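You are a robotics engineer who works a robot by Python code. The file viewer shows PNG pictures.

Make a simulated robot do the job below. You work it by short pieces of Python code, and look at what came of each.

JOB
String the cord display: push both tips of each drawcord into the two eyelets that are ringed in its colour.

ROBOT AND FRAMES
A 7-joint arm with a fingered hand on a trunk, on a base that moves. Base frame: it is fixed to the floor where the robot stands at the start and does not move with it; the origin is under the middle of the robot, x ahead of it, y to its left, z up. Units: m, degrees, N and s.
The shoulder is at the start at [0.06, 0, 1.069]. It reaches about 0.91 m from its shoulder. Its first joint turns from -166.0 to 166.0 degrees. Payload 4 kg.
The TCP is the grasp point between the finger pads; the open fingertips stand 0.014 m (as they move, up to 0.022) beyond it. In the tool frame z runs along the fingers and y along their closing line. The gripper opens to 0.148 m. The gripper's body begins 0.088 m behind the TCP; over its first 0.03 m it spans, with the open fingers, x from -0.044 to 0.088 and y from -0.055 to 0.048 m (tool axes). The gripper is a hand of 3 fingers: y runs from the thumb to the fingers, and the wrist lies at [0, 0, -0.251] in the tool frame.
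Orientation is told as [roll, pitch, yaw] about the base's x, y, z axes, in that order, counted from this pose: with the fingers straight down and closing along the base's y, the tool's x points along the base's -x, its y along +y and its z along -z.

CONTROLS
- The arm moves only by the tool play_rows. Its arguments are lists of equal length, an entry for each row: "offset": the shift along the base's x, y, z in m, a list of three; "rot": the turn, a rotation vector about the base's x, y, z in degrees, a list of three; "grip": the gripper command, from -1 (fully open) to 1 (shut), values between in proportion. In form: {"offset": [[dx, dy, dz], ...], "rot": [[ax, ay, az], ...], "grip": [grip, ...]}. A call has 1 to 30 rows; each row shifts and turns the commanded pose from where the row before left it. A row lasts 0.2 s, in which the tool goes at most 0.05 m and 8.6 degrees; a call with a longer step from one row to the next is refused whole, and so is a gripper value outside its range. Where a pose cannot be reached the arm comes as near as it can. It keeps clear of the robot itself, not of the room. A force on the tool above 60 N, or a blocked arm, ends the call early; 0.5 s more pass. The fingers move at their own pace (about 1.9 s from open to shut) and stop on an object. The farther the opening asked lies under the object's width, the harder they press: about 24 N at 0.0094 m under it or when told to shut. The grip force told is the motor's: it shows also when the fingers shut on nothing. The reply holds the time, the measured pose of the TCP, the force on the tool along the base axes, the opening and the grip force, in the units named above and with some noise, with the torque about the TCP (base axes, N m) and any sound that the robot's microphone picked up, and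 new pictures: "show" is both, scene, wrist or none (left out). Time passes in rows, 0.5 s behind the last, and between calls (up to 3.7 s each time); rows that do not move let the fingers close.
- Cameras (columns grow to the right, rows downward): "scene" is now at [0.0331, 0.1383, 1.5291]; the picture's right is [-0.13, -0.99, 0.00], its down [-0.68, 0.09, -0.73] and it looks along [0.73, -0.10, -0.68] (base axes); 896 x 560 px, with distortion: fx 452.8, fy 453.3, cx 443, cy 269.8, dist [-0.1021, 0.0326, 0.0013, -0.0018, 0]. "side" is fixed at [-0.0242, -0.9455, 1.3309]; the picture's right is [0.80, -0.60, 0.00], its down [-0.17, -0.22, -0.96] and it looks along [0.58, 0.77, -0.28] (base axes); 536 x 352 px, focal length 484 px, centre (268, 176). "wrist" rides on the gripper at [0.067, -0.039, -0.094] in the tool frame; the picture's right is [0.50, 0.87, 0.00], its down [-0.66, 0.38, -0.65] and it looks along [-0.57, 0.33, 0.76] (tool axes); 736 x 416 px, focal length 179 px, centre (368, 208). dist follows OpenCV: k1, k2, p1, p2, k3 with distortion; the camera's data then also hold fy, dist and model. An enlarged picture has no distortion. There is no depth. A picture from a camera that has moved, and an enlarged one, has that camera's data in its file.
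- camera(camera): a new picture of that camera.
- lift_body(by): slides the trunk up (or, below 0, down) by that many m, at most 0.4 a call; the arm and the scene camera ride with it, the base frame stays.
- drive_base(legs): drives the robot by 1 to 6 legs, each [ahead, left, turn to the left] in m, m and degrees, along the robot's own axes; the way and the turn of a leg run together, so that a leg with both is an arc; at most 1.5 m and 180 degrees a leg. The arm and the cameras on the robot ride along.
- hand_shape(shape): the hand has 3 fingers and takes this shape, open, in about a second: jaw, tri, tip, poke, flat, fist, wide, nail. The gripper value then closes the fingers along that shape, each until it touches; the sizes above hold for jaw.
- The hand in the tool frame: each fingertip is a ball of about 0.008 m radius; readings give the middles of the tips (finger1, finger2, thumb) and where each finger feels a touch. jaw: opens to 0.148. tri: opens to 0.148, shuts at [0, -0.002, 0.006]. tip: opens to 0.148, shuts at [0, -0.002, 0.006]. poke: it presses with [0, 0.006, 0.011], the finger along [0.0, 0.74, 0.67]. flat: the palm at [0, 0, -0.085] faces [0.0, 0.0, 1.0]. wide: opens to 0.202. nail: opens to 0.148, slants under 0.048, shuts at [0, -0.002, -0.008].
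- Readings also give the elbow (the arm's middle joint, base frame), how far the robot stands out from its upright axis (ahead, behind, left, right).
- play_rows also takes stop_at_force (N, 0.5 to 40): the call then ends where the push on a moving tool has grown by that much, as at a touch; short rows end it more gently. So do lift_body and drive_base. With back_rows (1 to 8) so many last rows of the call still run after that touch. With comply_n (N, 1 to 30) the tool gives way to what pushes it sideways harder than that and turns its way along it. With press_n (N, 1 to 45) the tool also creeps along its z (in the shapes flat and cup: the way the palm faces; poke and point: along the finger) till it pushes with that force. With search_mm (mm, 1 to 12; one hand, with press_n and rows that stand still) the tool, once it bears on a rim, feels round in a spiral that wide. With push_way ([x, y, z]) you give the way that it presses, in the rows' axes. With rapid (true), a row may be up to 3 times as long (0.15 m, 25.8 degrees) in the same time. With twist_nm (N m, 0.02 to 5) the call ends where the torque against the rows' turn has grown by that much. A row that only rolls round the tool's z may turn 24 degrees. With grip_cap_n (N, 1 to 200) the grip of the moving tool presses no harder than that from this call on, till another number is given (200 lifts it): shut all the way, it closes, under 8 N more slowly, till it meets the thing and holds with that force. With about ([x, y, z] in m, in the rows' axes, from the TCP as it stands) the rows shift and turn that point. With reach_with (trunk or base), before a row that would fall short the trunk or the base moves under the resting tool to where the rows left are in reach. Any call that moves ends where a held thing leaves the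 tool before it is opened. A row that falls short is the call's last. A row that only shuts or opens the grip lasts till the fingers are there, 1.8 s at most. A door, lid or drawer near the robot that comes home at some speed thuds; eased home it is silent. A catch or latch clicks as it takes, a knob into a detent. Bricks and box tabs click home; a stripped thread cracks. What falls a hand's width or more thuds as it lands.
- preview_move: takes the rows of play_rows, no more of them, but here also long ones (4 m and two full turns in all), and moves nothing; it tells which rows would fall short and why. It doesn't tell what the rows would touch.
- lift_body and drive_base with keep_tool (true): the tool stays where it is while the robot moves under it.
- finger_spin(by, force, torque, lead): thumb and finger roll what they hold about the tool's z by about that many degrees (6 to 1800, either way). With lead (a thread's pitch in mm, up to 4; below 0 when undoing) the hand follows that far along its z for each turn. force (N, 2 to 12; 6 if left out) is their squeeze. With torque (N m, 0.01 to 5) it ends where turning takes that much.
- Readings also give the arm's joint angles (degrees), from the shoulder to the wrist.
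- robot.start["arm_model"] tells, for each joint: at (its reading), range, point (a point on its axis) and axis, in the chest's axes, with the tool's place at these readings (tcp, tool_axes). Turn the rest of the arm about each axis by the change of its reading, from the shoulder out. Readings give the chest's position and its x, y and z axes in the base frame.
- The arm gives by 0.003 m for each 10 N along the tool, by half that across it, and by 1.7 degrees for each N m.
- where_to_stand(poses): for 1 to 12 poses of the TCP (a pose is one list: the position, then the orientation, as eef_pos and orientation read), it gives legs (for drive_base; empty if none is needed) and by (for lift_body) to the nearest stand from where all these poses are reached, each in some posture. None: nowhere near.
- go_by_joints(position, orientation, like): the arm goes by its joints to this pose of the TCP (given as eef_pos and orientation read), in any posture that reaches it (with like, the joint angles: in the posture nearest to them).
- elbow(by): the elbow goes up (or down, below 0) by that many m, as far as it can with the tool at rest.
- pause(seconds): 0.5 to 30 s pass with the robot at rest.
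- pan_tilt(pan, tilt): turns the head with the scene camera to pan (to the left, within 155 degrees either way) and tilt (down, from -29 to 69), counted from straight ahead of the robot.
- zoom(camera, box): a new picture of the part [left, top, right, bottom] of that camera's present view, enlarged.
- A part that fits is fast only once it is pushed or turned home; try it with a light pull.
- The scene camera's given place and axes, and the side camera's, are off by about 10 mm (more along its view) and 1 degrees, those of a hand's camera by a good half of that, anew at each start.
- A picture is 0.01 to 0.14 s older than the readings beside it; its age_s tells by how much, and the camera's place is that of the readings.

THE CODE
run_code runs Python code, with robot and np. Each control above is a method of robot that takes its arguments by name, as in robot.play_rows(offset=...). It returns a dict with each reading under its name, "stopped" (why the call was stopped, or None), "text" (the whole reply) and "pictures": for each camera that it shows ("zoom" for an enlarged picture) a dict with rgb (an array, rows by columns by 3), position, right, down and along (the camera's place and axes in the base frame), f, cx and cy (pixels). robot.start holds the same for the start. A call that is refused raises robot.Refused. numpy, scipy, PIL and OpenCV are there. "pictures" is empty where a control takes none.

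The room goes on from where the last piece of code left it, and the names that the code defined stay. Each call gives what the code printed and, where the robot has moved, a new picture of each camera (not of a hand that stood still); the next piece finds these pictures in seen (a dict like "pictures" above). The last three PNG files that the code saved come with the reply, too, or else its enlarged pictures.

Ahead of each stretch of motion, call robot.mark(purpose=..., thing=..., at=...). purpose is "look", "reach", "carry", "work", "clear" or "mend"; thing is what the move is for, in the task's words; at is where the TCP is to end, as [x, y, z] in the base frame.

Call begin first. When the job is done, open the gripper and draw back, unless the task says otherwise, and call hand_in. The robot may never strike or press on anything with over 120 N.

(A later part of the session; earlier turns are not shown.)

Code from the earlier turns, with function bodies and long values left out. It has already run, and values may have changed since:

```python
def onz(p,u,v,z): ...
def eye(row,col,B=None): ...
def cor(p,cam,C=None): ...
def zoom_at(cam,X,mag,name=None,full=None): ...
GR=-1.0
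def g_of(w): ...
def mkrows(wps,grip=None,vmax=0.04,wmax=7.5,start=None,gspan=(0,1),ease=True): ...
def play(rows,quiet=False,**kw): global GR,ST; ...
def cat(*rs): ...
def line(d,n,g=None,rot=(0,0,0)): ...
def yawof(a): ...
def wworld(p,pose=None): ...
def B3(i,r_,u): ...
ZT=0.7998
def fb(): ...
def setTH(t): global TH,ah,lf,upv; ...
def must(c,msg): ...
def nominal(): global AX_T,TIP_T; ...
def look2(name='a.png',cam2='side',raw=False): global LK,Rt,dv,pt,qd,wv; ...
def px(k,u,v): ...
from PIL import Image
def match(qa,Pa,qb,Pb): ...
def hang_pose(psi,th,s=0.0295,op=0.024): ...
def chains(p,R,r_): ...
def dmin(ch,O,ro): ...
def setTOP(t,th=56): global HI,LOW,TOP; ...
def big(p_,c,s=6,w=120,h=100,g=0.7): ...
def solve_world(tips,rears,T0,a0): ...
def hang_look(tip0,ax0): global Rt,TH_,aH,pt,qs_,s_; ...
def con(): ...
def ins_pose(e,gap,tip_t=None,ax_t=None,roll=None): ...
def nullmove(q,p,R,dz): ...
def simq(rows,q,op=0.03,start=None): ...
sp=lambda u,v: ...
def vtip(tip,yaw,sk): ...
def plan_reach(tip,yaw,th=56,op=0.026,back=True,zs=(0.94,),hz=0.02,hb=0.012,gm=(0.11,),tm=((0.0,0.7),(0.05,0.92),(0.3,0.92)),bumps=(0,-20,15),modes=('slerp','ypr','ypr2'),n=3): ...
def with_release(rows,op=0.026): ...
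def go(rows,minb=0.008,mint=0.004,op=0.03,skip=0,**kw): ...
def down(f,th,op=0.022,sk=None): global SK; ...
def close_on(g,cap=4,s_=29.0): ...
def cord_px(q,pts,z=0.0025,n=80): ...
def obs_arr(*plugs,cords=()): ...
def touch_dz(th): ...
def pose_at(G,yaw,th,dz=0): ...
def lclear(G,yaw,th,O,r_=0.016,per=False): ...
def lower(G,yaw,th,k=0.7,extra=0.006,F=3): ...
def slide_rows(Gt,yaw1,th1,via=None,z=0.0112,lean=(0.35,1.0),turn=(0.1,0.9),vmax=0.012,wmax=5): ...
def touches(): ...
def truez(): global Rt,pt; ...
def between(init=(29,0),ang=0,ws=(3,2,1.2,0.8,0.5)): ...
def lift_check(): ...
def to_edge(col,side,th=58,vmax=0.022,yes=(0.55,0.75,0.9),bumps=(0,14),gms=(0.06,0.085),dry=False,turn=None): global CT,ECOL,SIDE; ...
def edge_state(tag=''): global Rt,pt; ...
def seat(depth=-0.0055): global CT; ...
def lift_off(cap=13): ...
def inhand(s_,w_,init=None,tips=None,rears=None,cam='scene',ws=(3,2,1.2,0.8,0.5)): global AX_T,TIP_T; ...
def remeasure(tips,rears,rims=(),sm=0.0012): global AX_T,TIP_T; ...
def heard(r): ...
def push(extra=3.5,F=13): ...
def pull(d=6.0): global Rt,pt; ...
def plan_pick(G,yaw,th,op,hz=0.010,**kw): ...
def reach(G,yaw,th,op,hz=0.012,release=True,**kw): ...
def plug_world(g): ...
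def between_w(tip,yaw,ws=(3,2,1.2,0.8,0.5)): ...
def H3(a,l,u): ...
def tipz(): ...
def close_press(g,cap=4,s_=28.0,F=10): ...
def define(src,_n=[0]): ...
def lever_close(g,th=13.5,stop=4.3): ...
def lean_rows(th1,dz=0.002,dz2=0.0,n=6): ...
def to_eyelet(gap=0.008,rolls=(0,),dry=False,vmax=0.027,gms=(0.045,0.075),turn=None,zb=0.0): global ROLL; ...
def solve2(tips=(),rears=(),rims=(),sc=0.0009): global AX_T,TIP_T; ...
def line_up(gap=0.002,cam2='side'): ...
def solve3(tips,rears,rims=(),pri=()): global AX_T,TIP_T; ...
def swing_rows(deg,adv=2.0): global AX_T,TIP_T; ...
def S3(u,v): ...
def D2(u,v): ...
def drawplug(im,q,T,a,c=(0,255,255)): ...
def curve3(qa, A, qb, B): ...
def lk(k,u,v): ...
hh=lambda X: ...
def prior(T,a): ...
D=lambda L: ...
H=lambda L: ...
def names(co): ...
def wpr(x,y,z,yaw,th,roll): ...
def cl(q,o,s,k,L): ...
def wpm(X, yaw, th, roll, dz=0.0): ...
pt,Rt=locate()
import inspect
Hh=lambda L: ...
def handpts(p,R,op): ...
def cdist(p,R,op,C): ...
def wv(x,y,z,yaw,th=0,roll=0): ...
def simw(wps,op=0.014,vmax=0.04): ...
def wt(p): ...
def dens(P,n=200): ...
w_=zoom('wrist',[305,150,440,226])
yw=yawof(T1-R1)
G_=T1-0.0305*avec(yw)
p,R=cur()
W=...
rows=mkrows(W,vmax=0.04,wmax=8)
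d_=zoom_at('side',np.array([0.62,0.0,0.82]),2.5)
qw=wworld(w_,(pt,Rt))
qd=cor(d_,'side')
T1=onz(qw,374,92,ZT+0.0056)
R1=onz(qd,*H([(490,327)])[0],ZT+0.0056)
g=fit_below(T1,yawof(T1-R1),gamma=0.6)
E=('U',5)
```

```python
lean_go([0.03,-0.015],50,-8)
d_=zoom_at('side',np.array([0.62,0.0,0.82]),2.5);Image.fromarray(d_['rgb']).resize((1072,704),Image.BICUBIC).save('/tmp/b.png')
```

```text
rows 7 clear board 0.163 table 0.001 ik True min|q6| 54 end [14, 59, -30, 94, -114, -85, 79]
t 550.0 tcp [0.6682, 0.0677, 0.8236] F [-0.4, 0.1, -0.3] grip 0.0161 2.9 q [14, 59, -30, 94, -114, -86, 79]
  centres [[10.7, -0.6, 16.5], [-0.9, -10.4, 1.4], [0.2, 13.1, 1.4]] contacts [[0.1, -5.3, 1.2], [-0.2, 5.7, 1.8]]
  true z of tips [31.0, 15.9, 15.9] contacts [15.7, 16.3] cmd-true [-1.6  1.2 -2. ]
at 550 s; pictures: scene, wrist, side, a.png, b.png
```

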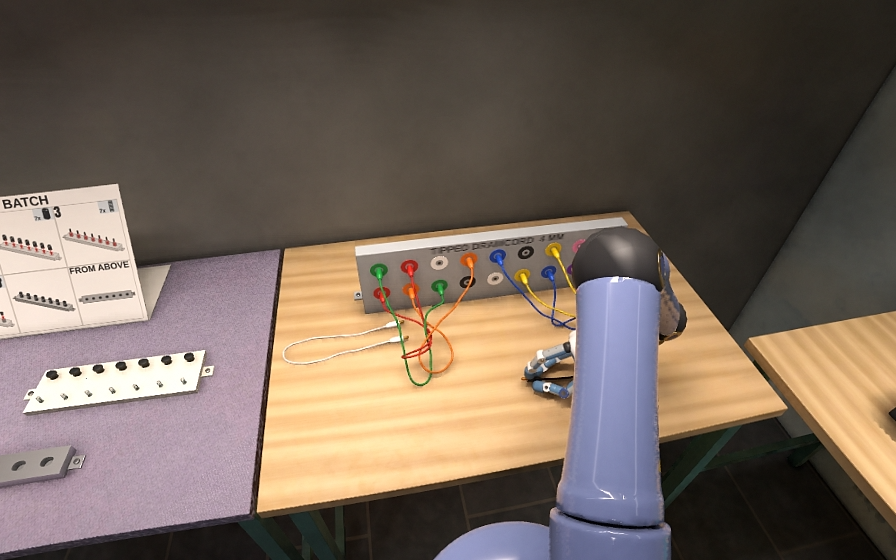

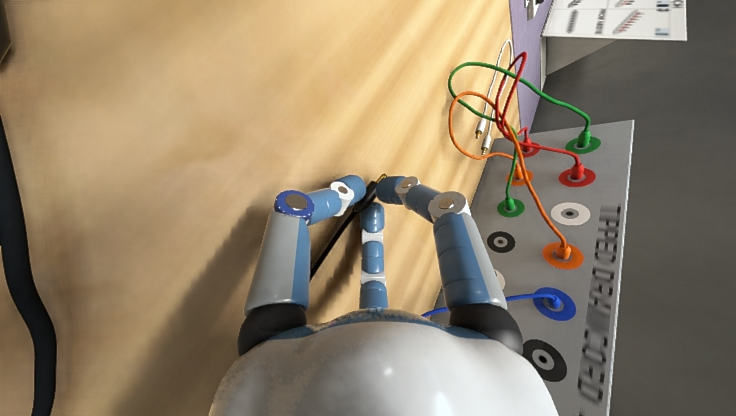

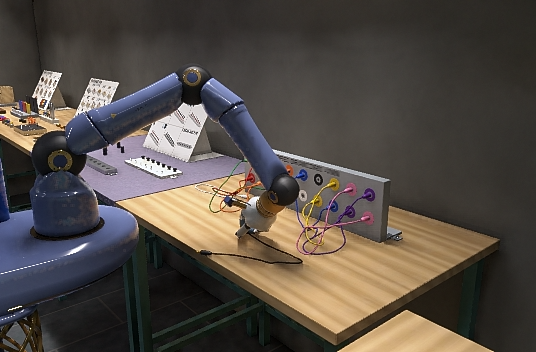

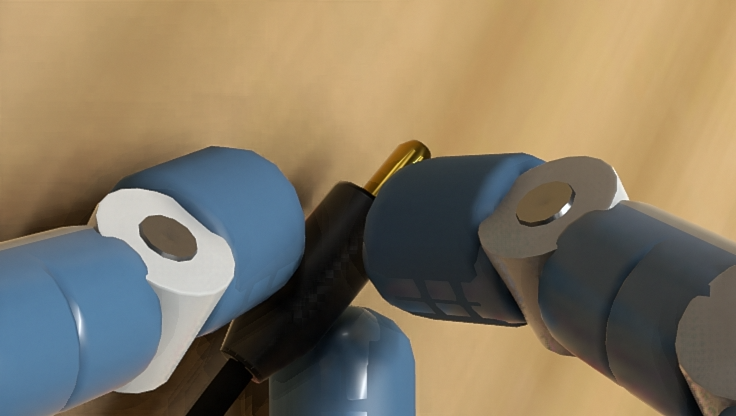

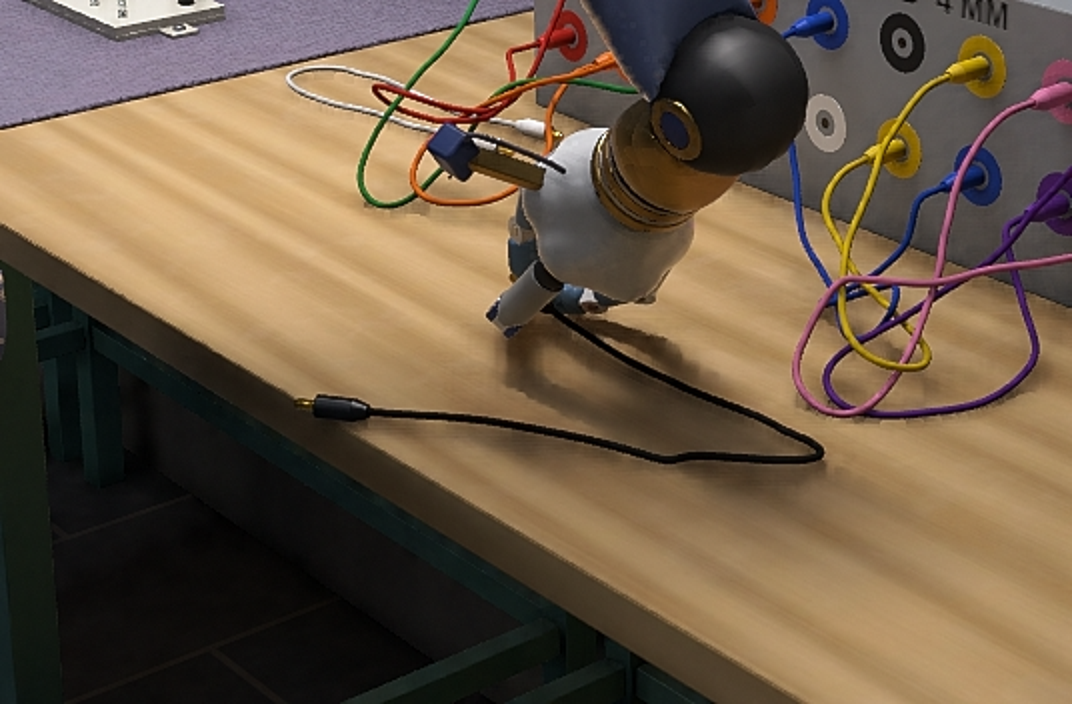

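```python
W=[wp(0.72,0.045,ZT+0.045,76,50),wp(0.775,0.03,ZT+0.09,52,52),wp(0.815,0.032,ZT+0.12,18,54)]
carry_by(W,gap=0.014,roll=0,dry=True,vmax=0.025)
carry_by(W,gap=0.014,roll=0,vmax=0.025,grip_cap_n=9);look3()
d_=zoom_at('side',np.array([0.68,0.0,0.84]),2.2);Image.fromarray(d_['rgb']).resize((1072,704),Image.BICUBIC).save('/tmp/c.png')
```

```text
rows 14 board 0.016 table 0.010 ik True q6 29 margin 28 step 12 [ -6.  40. -31. 102. -77. -29. 134.]
  tip gap [223 202 182 160 139 121 106  96  87  78  66  49  25  14]
  rows 14 clear board 0.016 table 0.010 ik True min|q6| 29 end [-6, 40, -31, 102, -77, -29, 134]
t 553.4 tcp [0.8648, 0.0318, 0.9325] F [-0.1, -0.1, -0.1] grip 0.0149 6.2 q [-5, 40, -30, 102, -78, -30, 135]
  centres [[9.6, -0.3, 14.4], [0.6, -10.6, 1.6], [0.9, 11.9, 1.8]] contacts [[14.0, -0.7, 8.0], [0.2, -4.6, 1.3], [-0.1, 5.9, 1.3]]
hole - tip [14.2 -2.5 -0.8] axis [ 1.     -0.0018 -0.0012] cmd-true [ 0.2 -2.5 -0.8]
at 555 s; pictures: scene, wrist, side, a.png, b.png, c.png
```

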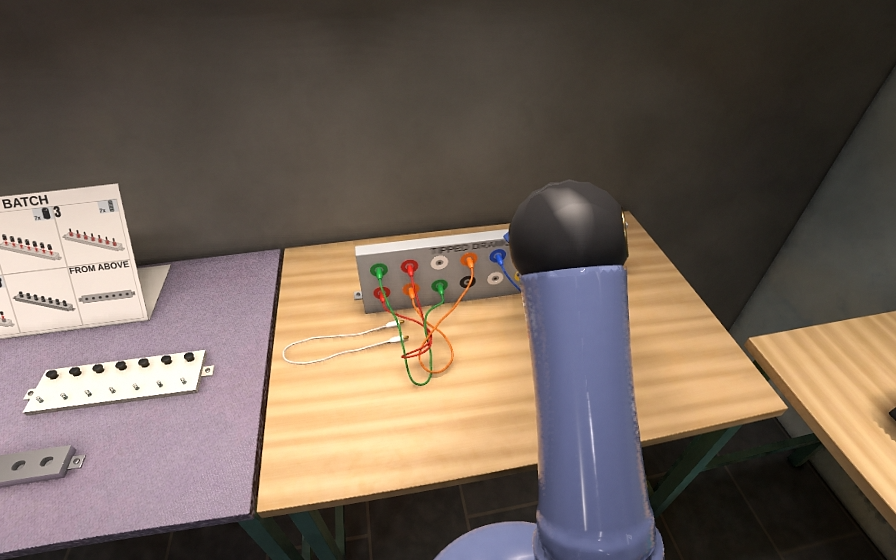

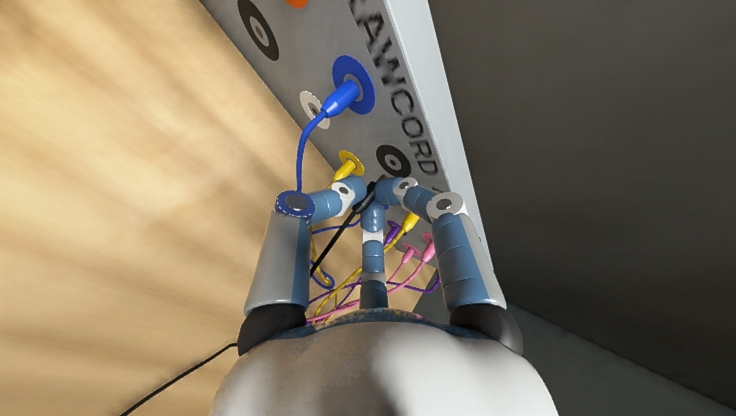

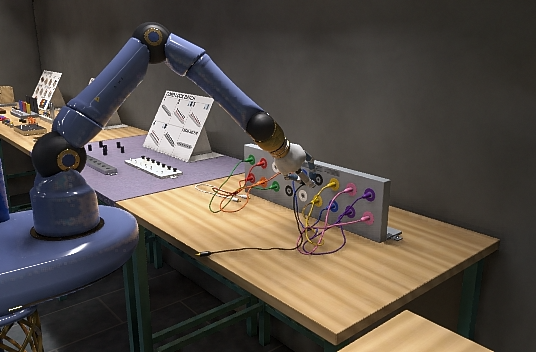

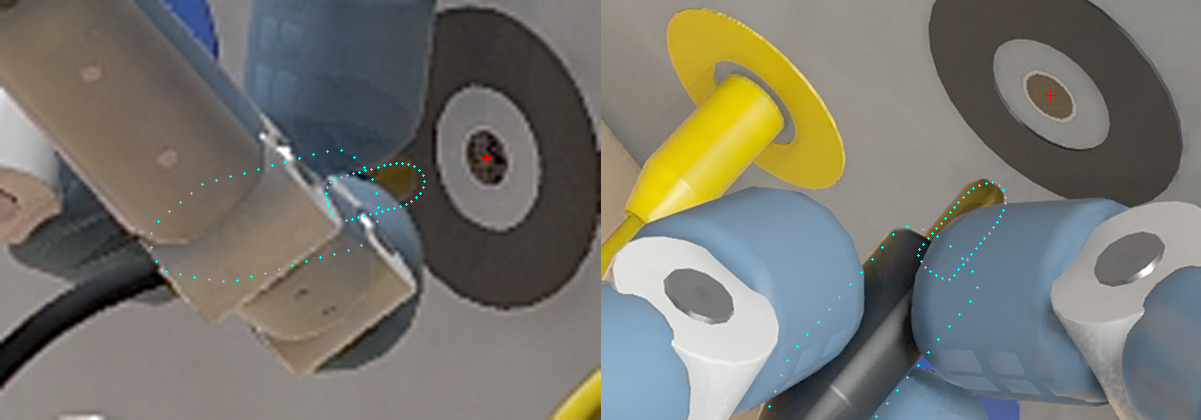

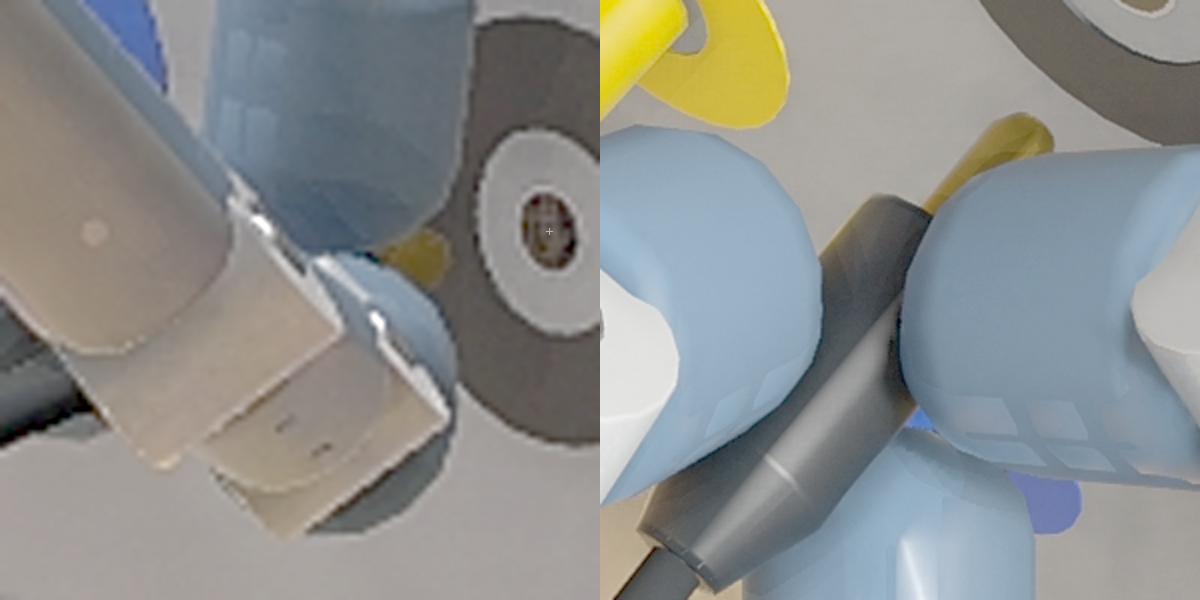

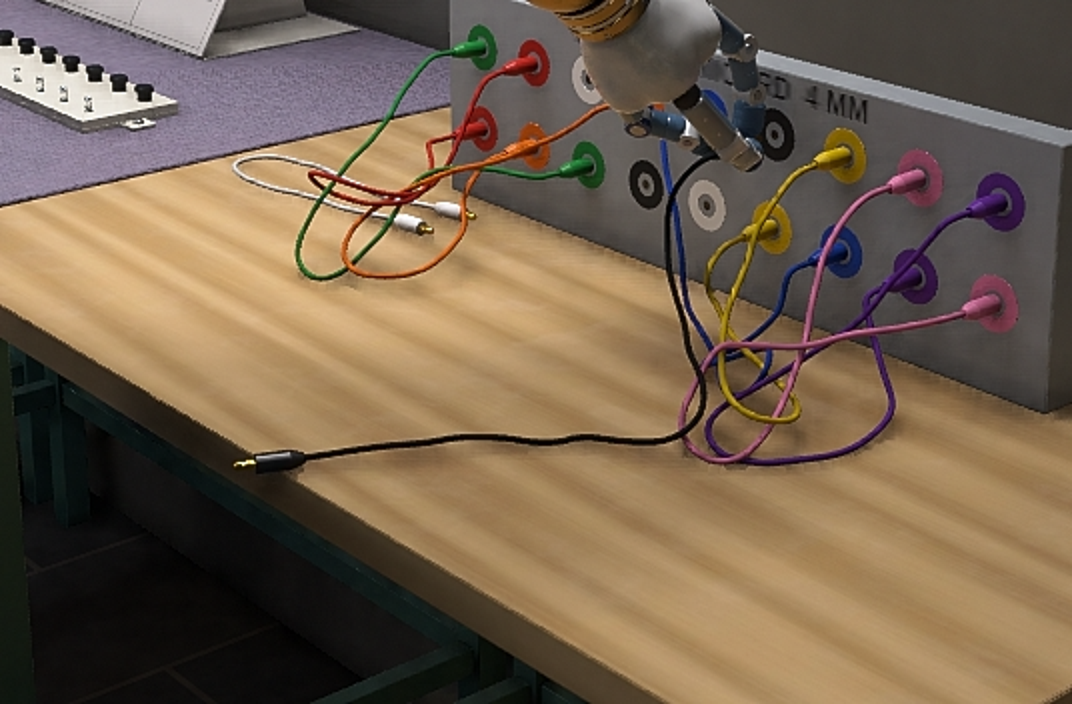

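```python
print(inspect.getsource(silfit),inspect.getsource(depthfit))
fit3(p0=[(407,235),(425,229),(443,240),(448,258),(441,279),(425,288)],s1=[(845,224),(830,245),(895,440),(860,482),(830,518)],p1=[(940,185),(965,155),(990,128),(1018,113),(1042,122),(1053,143)])
```

```text
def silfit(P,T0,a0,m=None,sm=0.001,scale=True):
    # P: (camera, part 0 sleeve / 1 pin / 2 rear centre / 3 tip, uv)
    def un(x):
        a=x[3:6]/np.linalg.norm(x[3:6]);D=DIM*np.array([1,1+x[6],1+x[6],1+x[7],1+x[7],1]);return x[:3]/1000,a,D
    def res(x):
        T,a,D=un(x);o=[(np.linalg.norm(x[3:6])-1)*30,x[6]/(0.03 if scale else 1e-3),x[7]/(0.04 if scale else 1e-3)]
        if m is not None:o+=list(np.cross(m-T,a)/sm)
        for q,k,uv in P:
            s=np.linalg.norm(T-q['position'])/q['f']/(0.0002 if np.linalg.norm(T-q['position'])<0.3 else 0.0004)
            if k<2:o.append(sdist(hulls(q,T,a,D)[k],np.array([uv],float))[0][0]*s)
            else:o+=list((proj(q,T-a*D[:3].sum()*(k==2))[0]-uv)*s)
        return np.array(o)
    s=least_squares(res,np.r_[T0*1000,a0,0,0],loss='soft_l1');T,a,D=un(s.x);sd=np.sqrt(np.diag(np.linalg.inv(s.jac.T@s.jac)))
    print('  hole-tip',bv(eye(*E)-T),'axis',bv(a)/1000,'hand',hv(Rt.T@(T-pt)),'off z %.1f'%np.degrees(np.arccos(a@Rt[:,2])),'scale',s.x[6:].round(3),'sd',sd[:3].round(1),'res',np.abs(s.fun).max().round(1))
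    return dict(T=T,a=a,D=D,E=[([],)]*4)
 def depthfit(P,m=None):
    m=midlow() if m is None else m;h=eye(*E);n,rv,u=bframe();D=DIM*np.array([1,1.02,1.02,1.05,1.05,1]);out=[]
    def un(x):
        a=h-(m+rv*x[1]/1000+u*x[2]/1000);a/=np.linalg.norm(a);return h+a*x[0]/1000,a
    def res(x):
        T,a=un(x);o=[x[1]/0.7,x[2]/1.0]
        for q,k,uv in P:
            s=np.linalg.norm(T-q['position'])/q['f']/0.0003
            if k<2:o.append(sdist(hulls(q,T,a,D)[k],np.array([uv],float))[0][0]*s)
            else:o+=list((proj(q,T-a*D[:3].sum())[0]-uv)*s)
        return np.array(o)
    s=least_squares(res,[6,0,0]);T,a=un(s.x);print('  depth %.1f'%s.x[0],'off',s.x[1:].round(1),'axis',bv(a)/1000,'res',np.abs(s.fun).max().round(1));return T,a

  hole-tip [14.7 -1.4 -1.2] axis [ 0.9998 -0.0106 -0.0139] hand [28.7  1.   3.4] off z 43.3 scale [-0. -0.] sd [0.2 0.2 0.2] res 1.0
at 555 s; pictures: a.png
```

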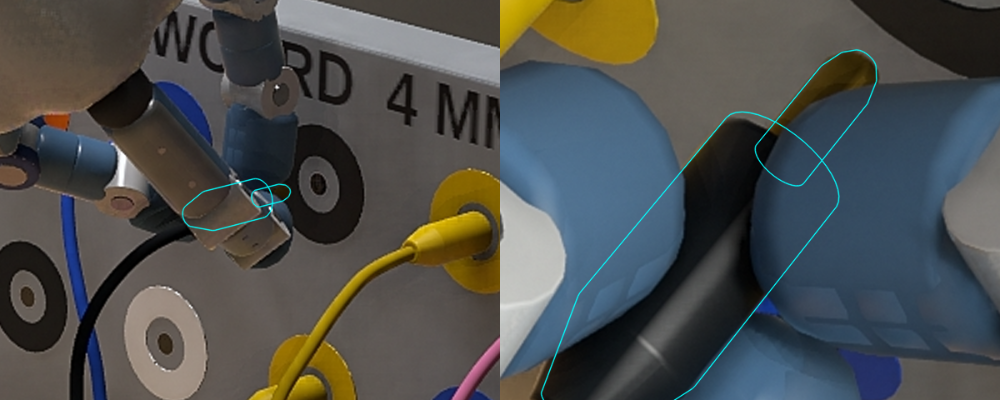

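```python
aim(0.002)
```

```text
t 556.4 tcp [0.8788, 0.0379, 0.932] F [1.1, -0.3, 0.2] grip 0.015 6.1 q [-5, 41, -30, 101, -72, -29, 131]
  centres [[10.3, 0.1, 14.7], [0.6, -10.6, 1.6], [0.9, 11.9, 1.8]] contacts [[12.9, -0.9, 7.5], [1.2, -4.6, 2.2], [0.8, 6.5, 1.6]]
hole - tip [0.1 2.  0. ] axis [0.9998 0.0002 0.0213] cmd-true [-1.7 -0.5 -0.8]
at 556 s; pictures: scene, wrist, side, a.png
```

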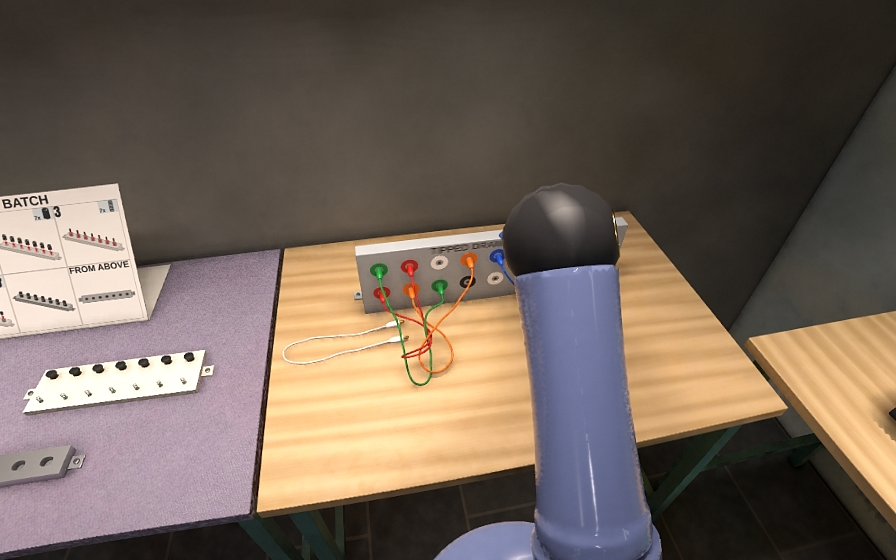

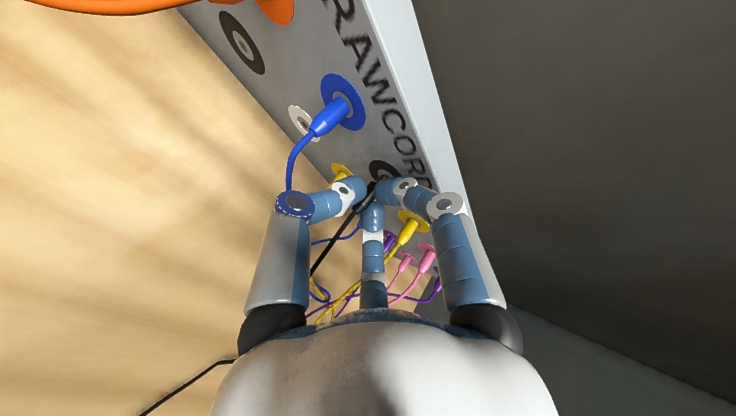

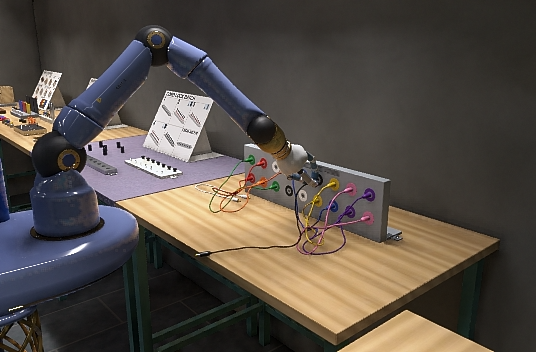

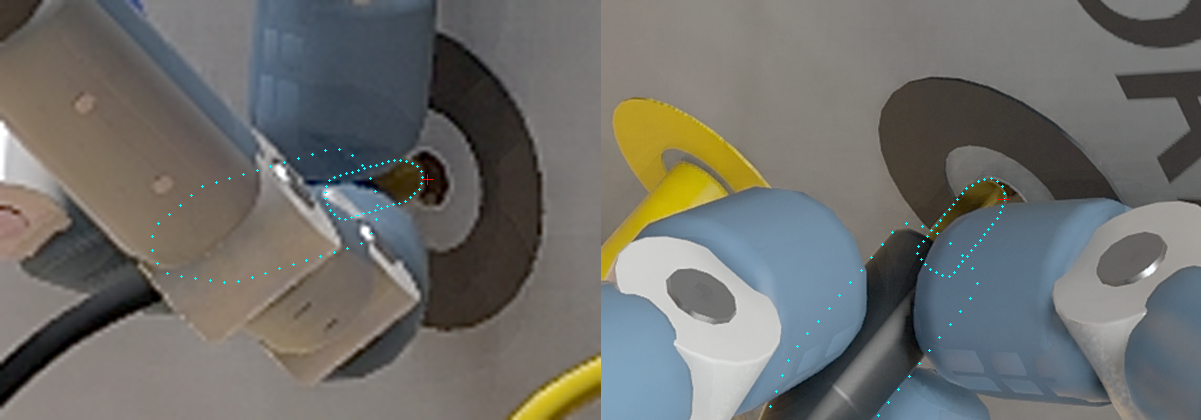

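```python
r=play(cat(line(B3(-0.3,1.6,0),1),line(B3(1.5,0.2,0),1),line(B3(6.2,0,0),2)),stop_at_force=5);con();print('  force',fb(),heard(r));look2('/tmp/a.png');look3()
```

```text
t 557.7 tcp [0.884, 0.035, 0.9315] F [-3.4, -0.5, 0.1] grip 0.0151 9.0 q [-5, 42, -29, 99, -73, -28, 132]
  centres [[9.3, -0.0, 14.5], [0.6, -10.6, 1.6], [0.9, 11.9, 1.8]] contacts [[12.1, -0.4, 6.8], [-0.6, -4.9, 1.0], [-0.4, 6.7, 0.6]]
  force [-3.4  0.3  0.1] []
hole - tip [-5.4  0.2 -0.3] axis [0.9998 0.0011 0.0219] cmd-true [ 0.2 -0.4 -1.1]
at 558 s; pictures: scene, wrist, side, a.png, b.png
```

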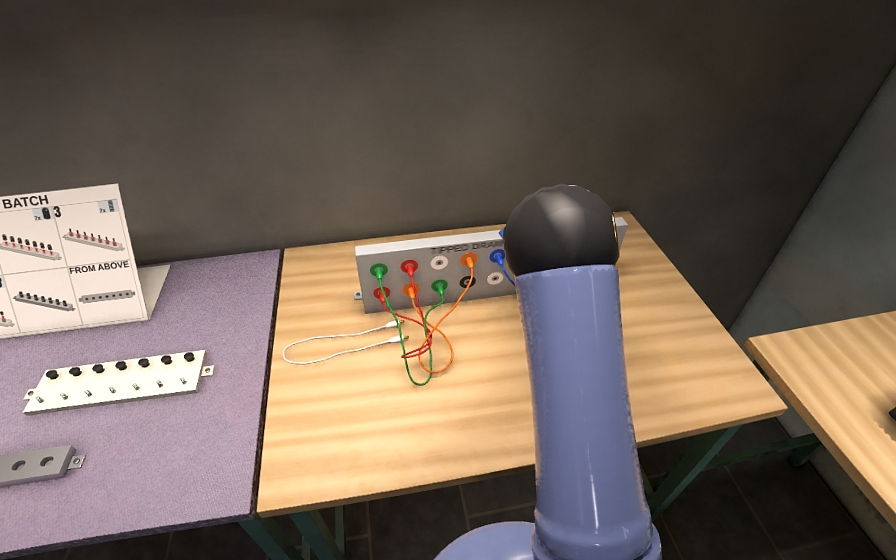

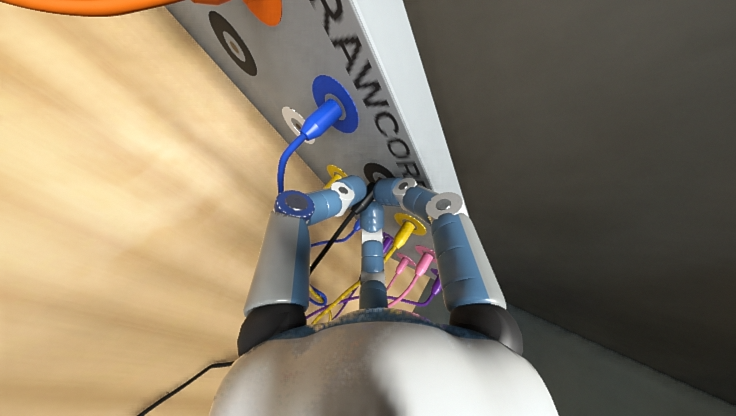

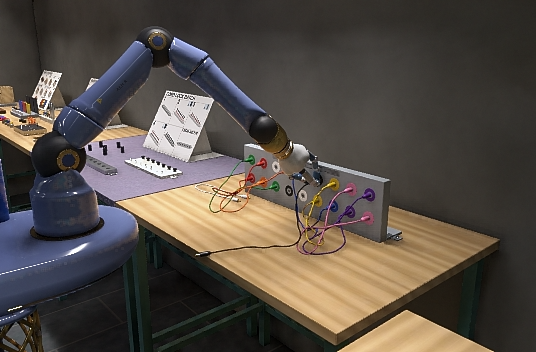

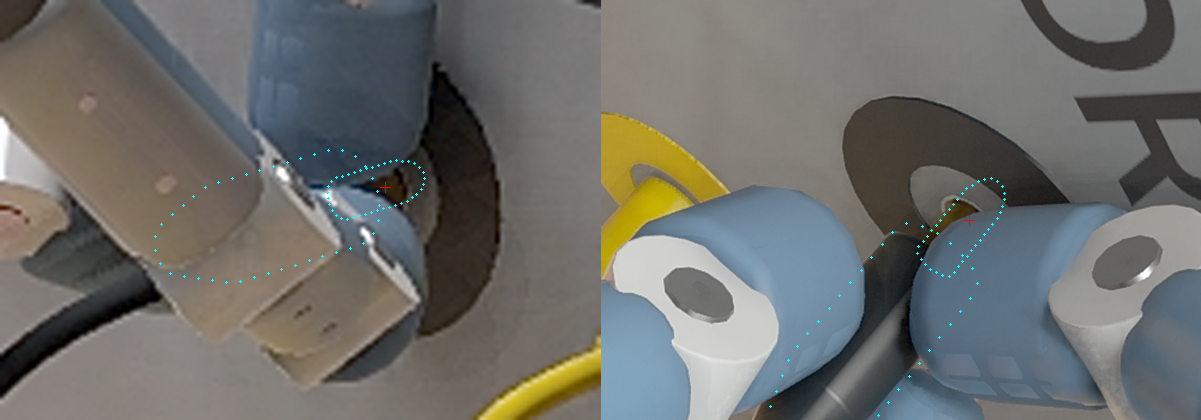

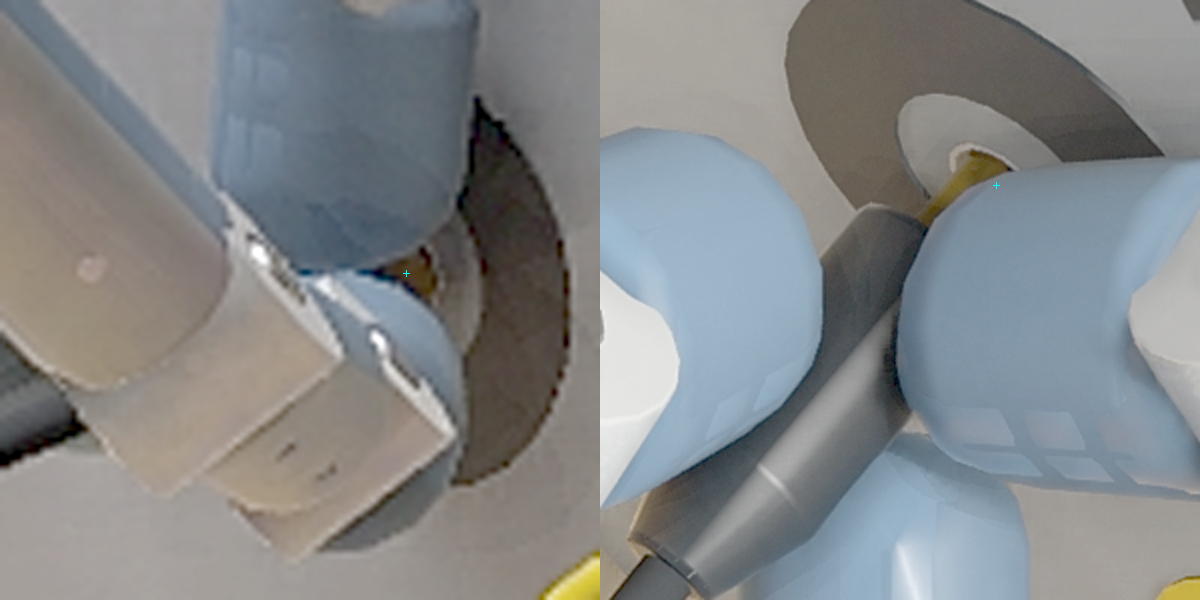

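```python
T_,a_=depthfit(lkp(1,0,[(875,204),(890,207),(912,218),(845,230),(828,256),(895,442),(850,497),(820,530)])+lkp(1,2,[(667,567)]))
```

```text
depth 4.0 off [-0.1 -0.6] axis [0.9988 0.0124 0.0466] res 2.0
at 558 s; pictures: none, as the robot has not moved
```

```python
r=play(line(B3(2.6,0,1.2),2),stop_at_force=4);con();print('  force',fb(),heard(r));look2('/tmp/a.png');look3()
```

```text
t 558.4 tcp [0.8863, 0.0357, 0.9326] F [-4.3, -0.8, -0.9] grip 0.0144 8.7 q [-5, 42, -29, 99, -74, -28, 133]
  centres [[9.3, -0.0, 14.5], [0.8, -9.8, 1.6], [0.9, 11.9, 1.8]] contacts [[13.9, 1.3, 7.7], [-0.1, -5.4, 0.8], [-0.3, 8.0, 1.5]]
  force [-4.3  0.5 -0.9] []
hole - tip [-7.5  0.4 -1.2] axis [0.9998 0.0015 0.0197] cmd-true [ 0.7 -0.2 -0.9]
at 558 s; pictures: scene, wrist, side, a.png, b.png
```

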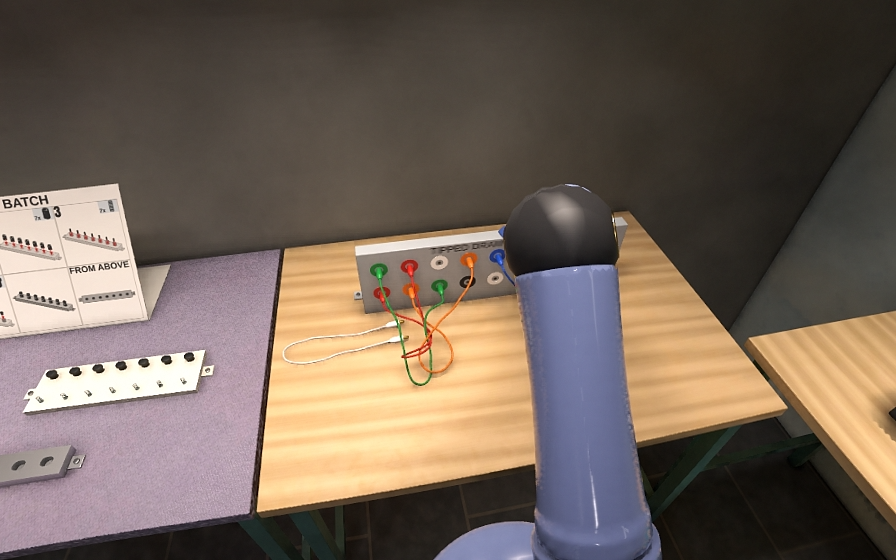

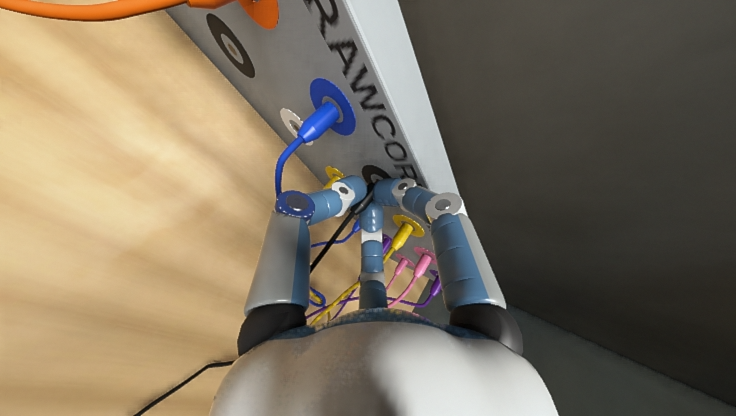

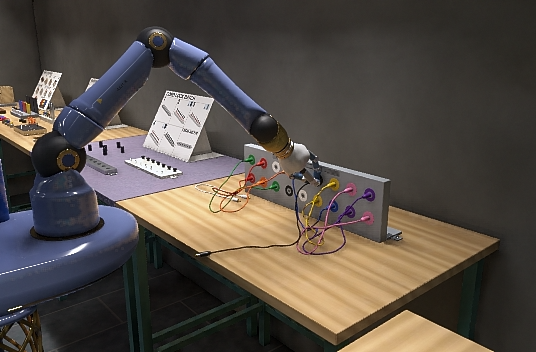

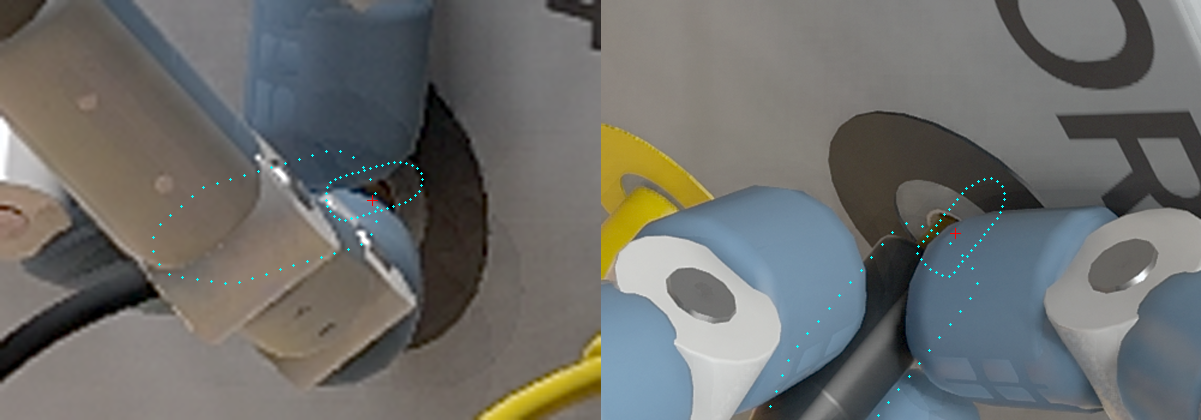

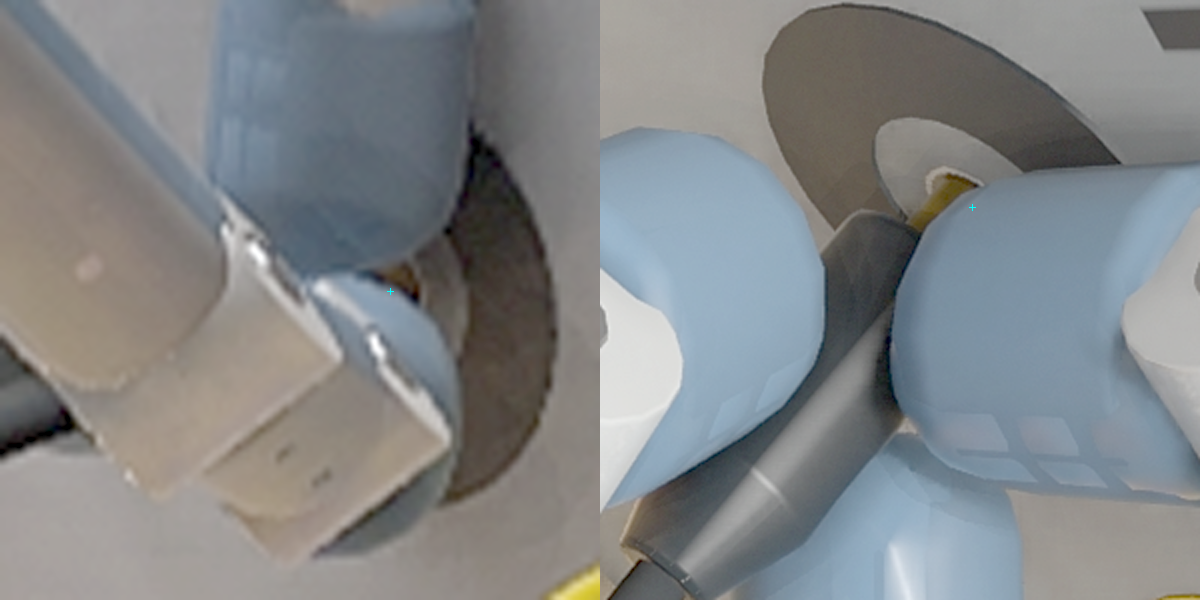

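```python
T_,a_=depthfit(lkp(1,0,[(864,209),(882,213),(905,223),(840,229),(828,246),(893,438),(845,500),(812,534)])+lkp(1,2,[(660,571)]))
dep=(T_-eye(*E))@a_*1000;must(dep>4.6,'shallow')
recentre(dep,s=28.5,off=23,sag=0.06);look3(box=(315,160,438,230))
```

```text
depth 5.2 off [-0.4 -0.1] axis [ 0.9983  0.0556 -0.0184] res 1.3
  rows 5 clear board -0.007 table 0.100 ik True min|q6| 29 end [-5, 49, -31, 111, -29, -58, 94]
t 560.3 tcp [0.8771, 0.0355, 0.9248] F [0.2, -0.4, 1.0] grip 0.0195 0.0 q [-6, 50, -32, 111, -28, -58, 94]
hole - tip [-4.9 -0.4 -0.6] axis [0.9978 0.0045 0.0659] cmd-true [ 0.3 -0.5 -0.9]
  centre [-23.6   0.3  -1.3]
at 560 s; pictures: scene, wrist, side, a.png, b.png
```

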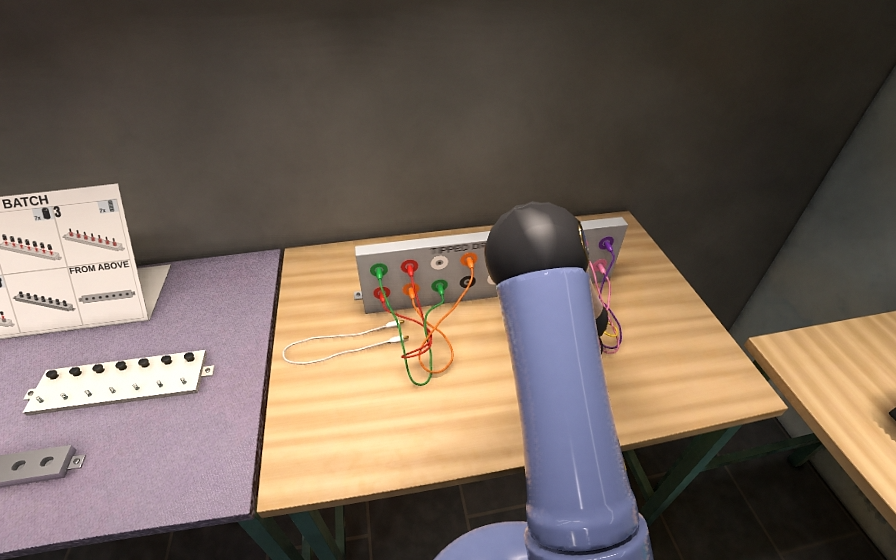

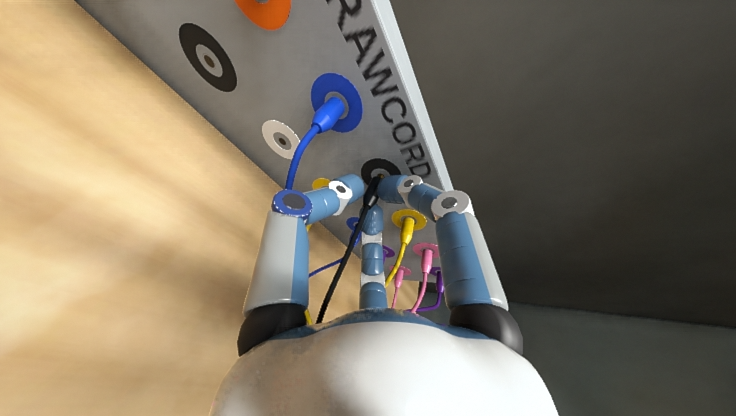

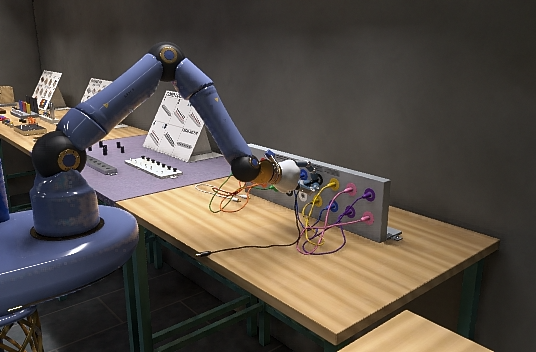

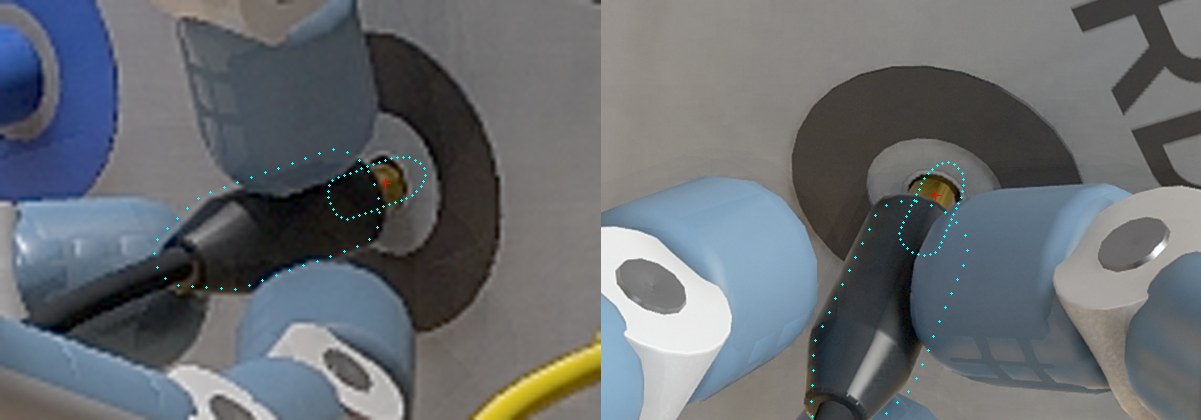

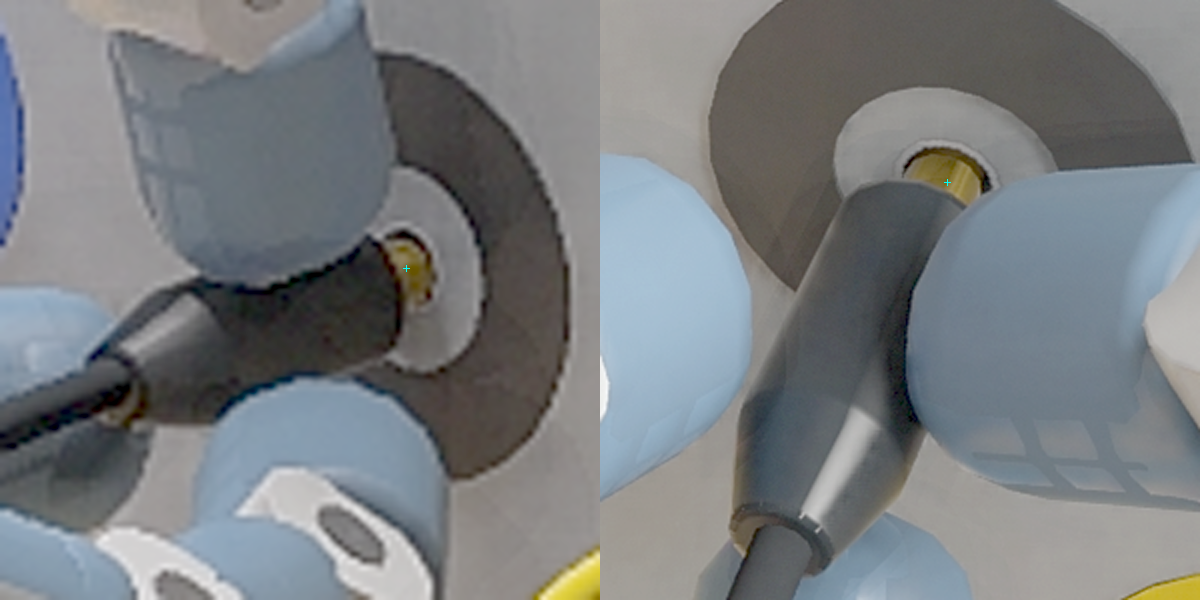

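```python
clamp([(0,113,389),(1,781,541)])
```

```text
depth 6.0 axis [ 0.9953 -0.0056  0.0966] e 0.2
  shift [ 1.7 -0.2 -0.8]
t 561.3 tcp [0.8804, 0.0368, 0.9236] F [0.8, -0.9, 2.9] grip 0.0179 13.2 q [-6, 50, -32, 111, -28, -58, 94]
  centres [[11.4, 0.3, 16.6], [-1.8, -9.6, 3.0], [0.0, 9.9, 2.8]] contacts [[12.2, -0.2, 10.4], [0.0, -4.2, 5.9], [-0.1, 6.2, 5.7]]
  force [0.2 0.1 2.6]
hole - tip [-6.7  0.6 -0.7] axis [ 0.9952 -0.0058  0.0981] cmd-true [-0.4  0.1 -1. ]
at 561 s; pictures: scene, wrist, side, a.png
```

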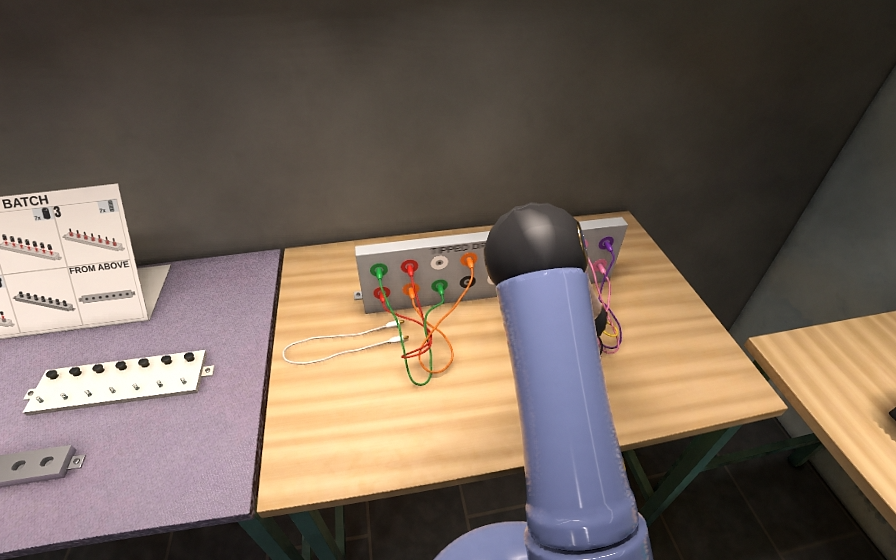

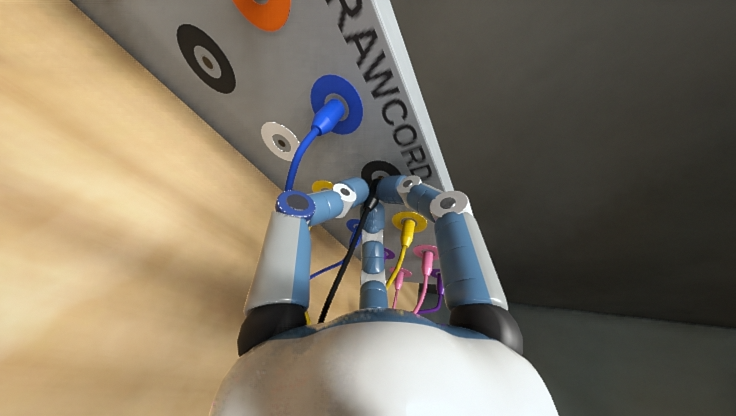

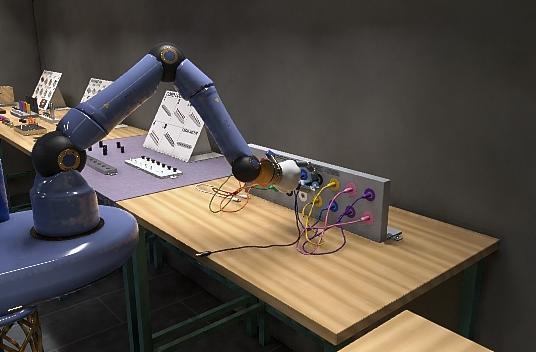

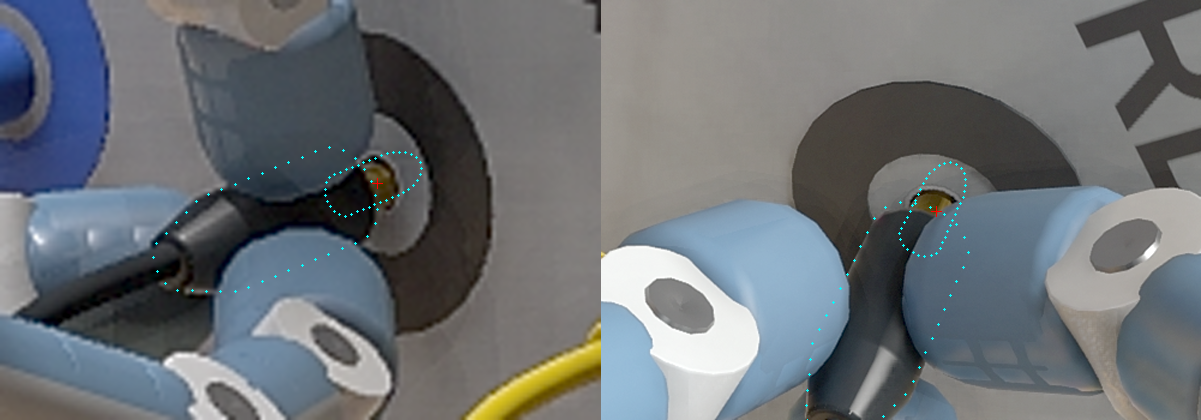

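```python
straighten(1.2);home()
d_=zoom_at('side',np.array([0.62,0.0,0.82]),3);Image.fromarray(d_['rgb']).resize((1072,704),Image.BICUBIC).save('/tmp/b.png')
```

```text
t 562.3 tcp [0.8802, 0.0369, 0.9283] F [-1.5, -0.1, 5.2] grip 0.0179 13.6 q [-7, 47, -33, 109, -35, -50, 100]
  centres [[11.4, 0.3, 16.6], [-1.8, -9.6, 3.0], [0.0, 9.9, 2.8]] contacts [[13.5, 2.0, 10.7], [-0.4, -4.8, 5.9], [0.2, 6.7, 6.1]]
  force [-1.5  0.   5.2]
hole - tip [-6.9  0.1 -0.3] axis [ 1.     -0.0069 -0.0006] cmd-true [ 0.6 -0.2 -1.3]
t 563.5 tcp [0.8872, 0.0362, 0.9288] F [-8.0, -1.0, 2.4] grip 0.0185 13.8 q [-7, 47, -33, 108, -35, -48, 100] heard: snap
  centres [[10.8, 0.0, 16.7], [-1.8, -9.6, 3.0], [-1.0, 11.1, 2.9]] contacts [[11.5, 1.1, 10.2], [-0.4, -4.3, 4.8], [0.4, 5.9, 5.8]]
  force [-8.   0.5  2.4] ['heard: snap']
hole - tip [-14.3   0.4  -1.1] axis [ 1.     -0.0051 -0.0047] cmd-true [ 3.3  0.2 -1.9]
t 564.1 tcp [0.8863, 0.0379, 0.927] F [2.5, -0.6, 3.1] grip 0.0183 14.0 q [-7, 47, -32, 108, -35, -49, 100]
  pull 2.5 N, hole-tip [-13.2   0.7  -0.6]
15 done
at 564 s; pictures: scene, wrist, side, a.png, b.png
```

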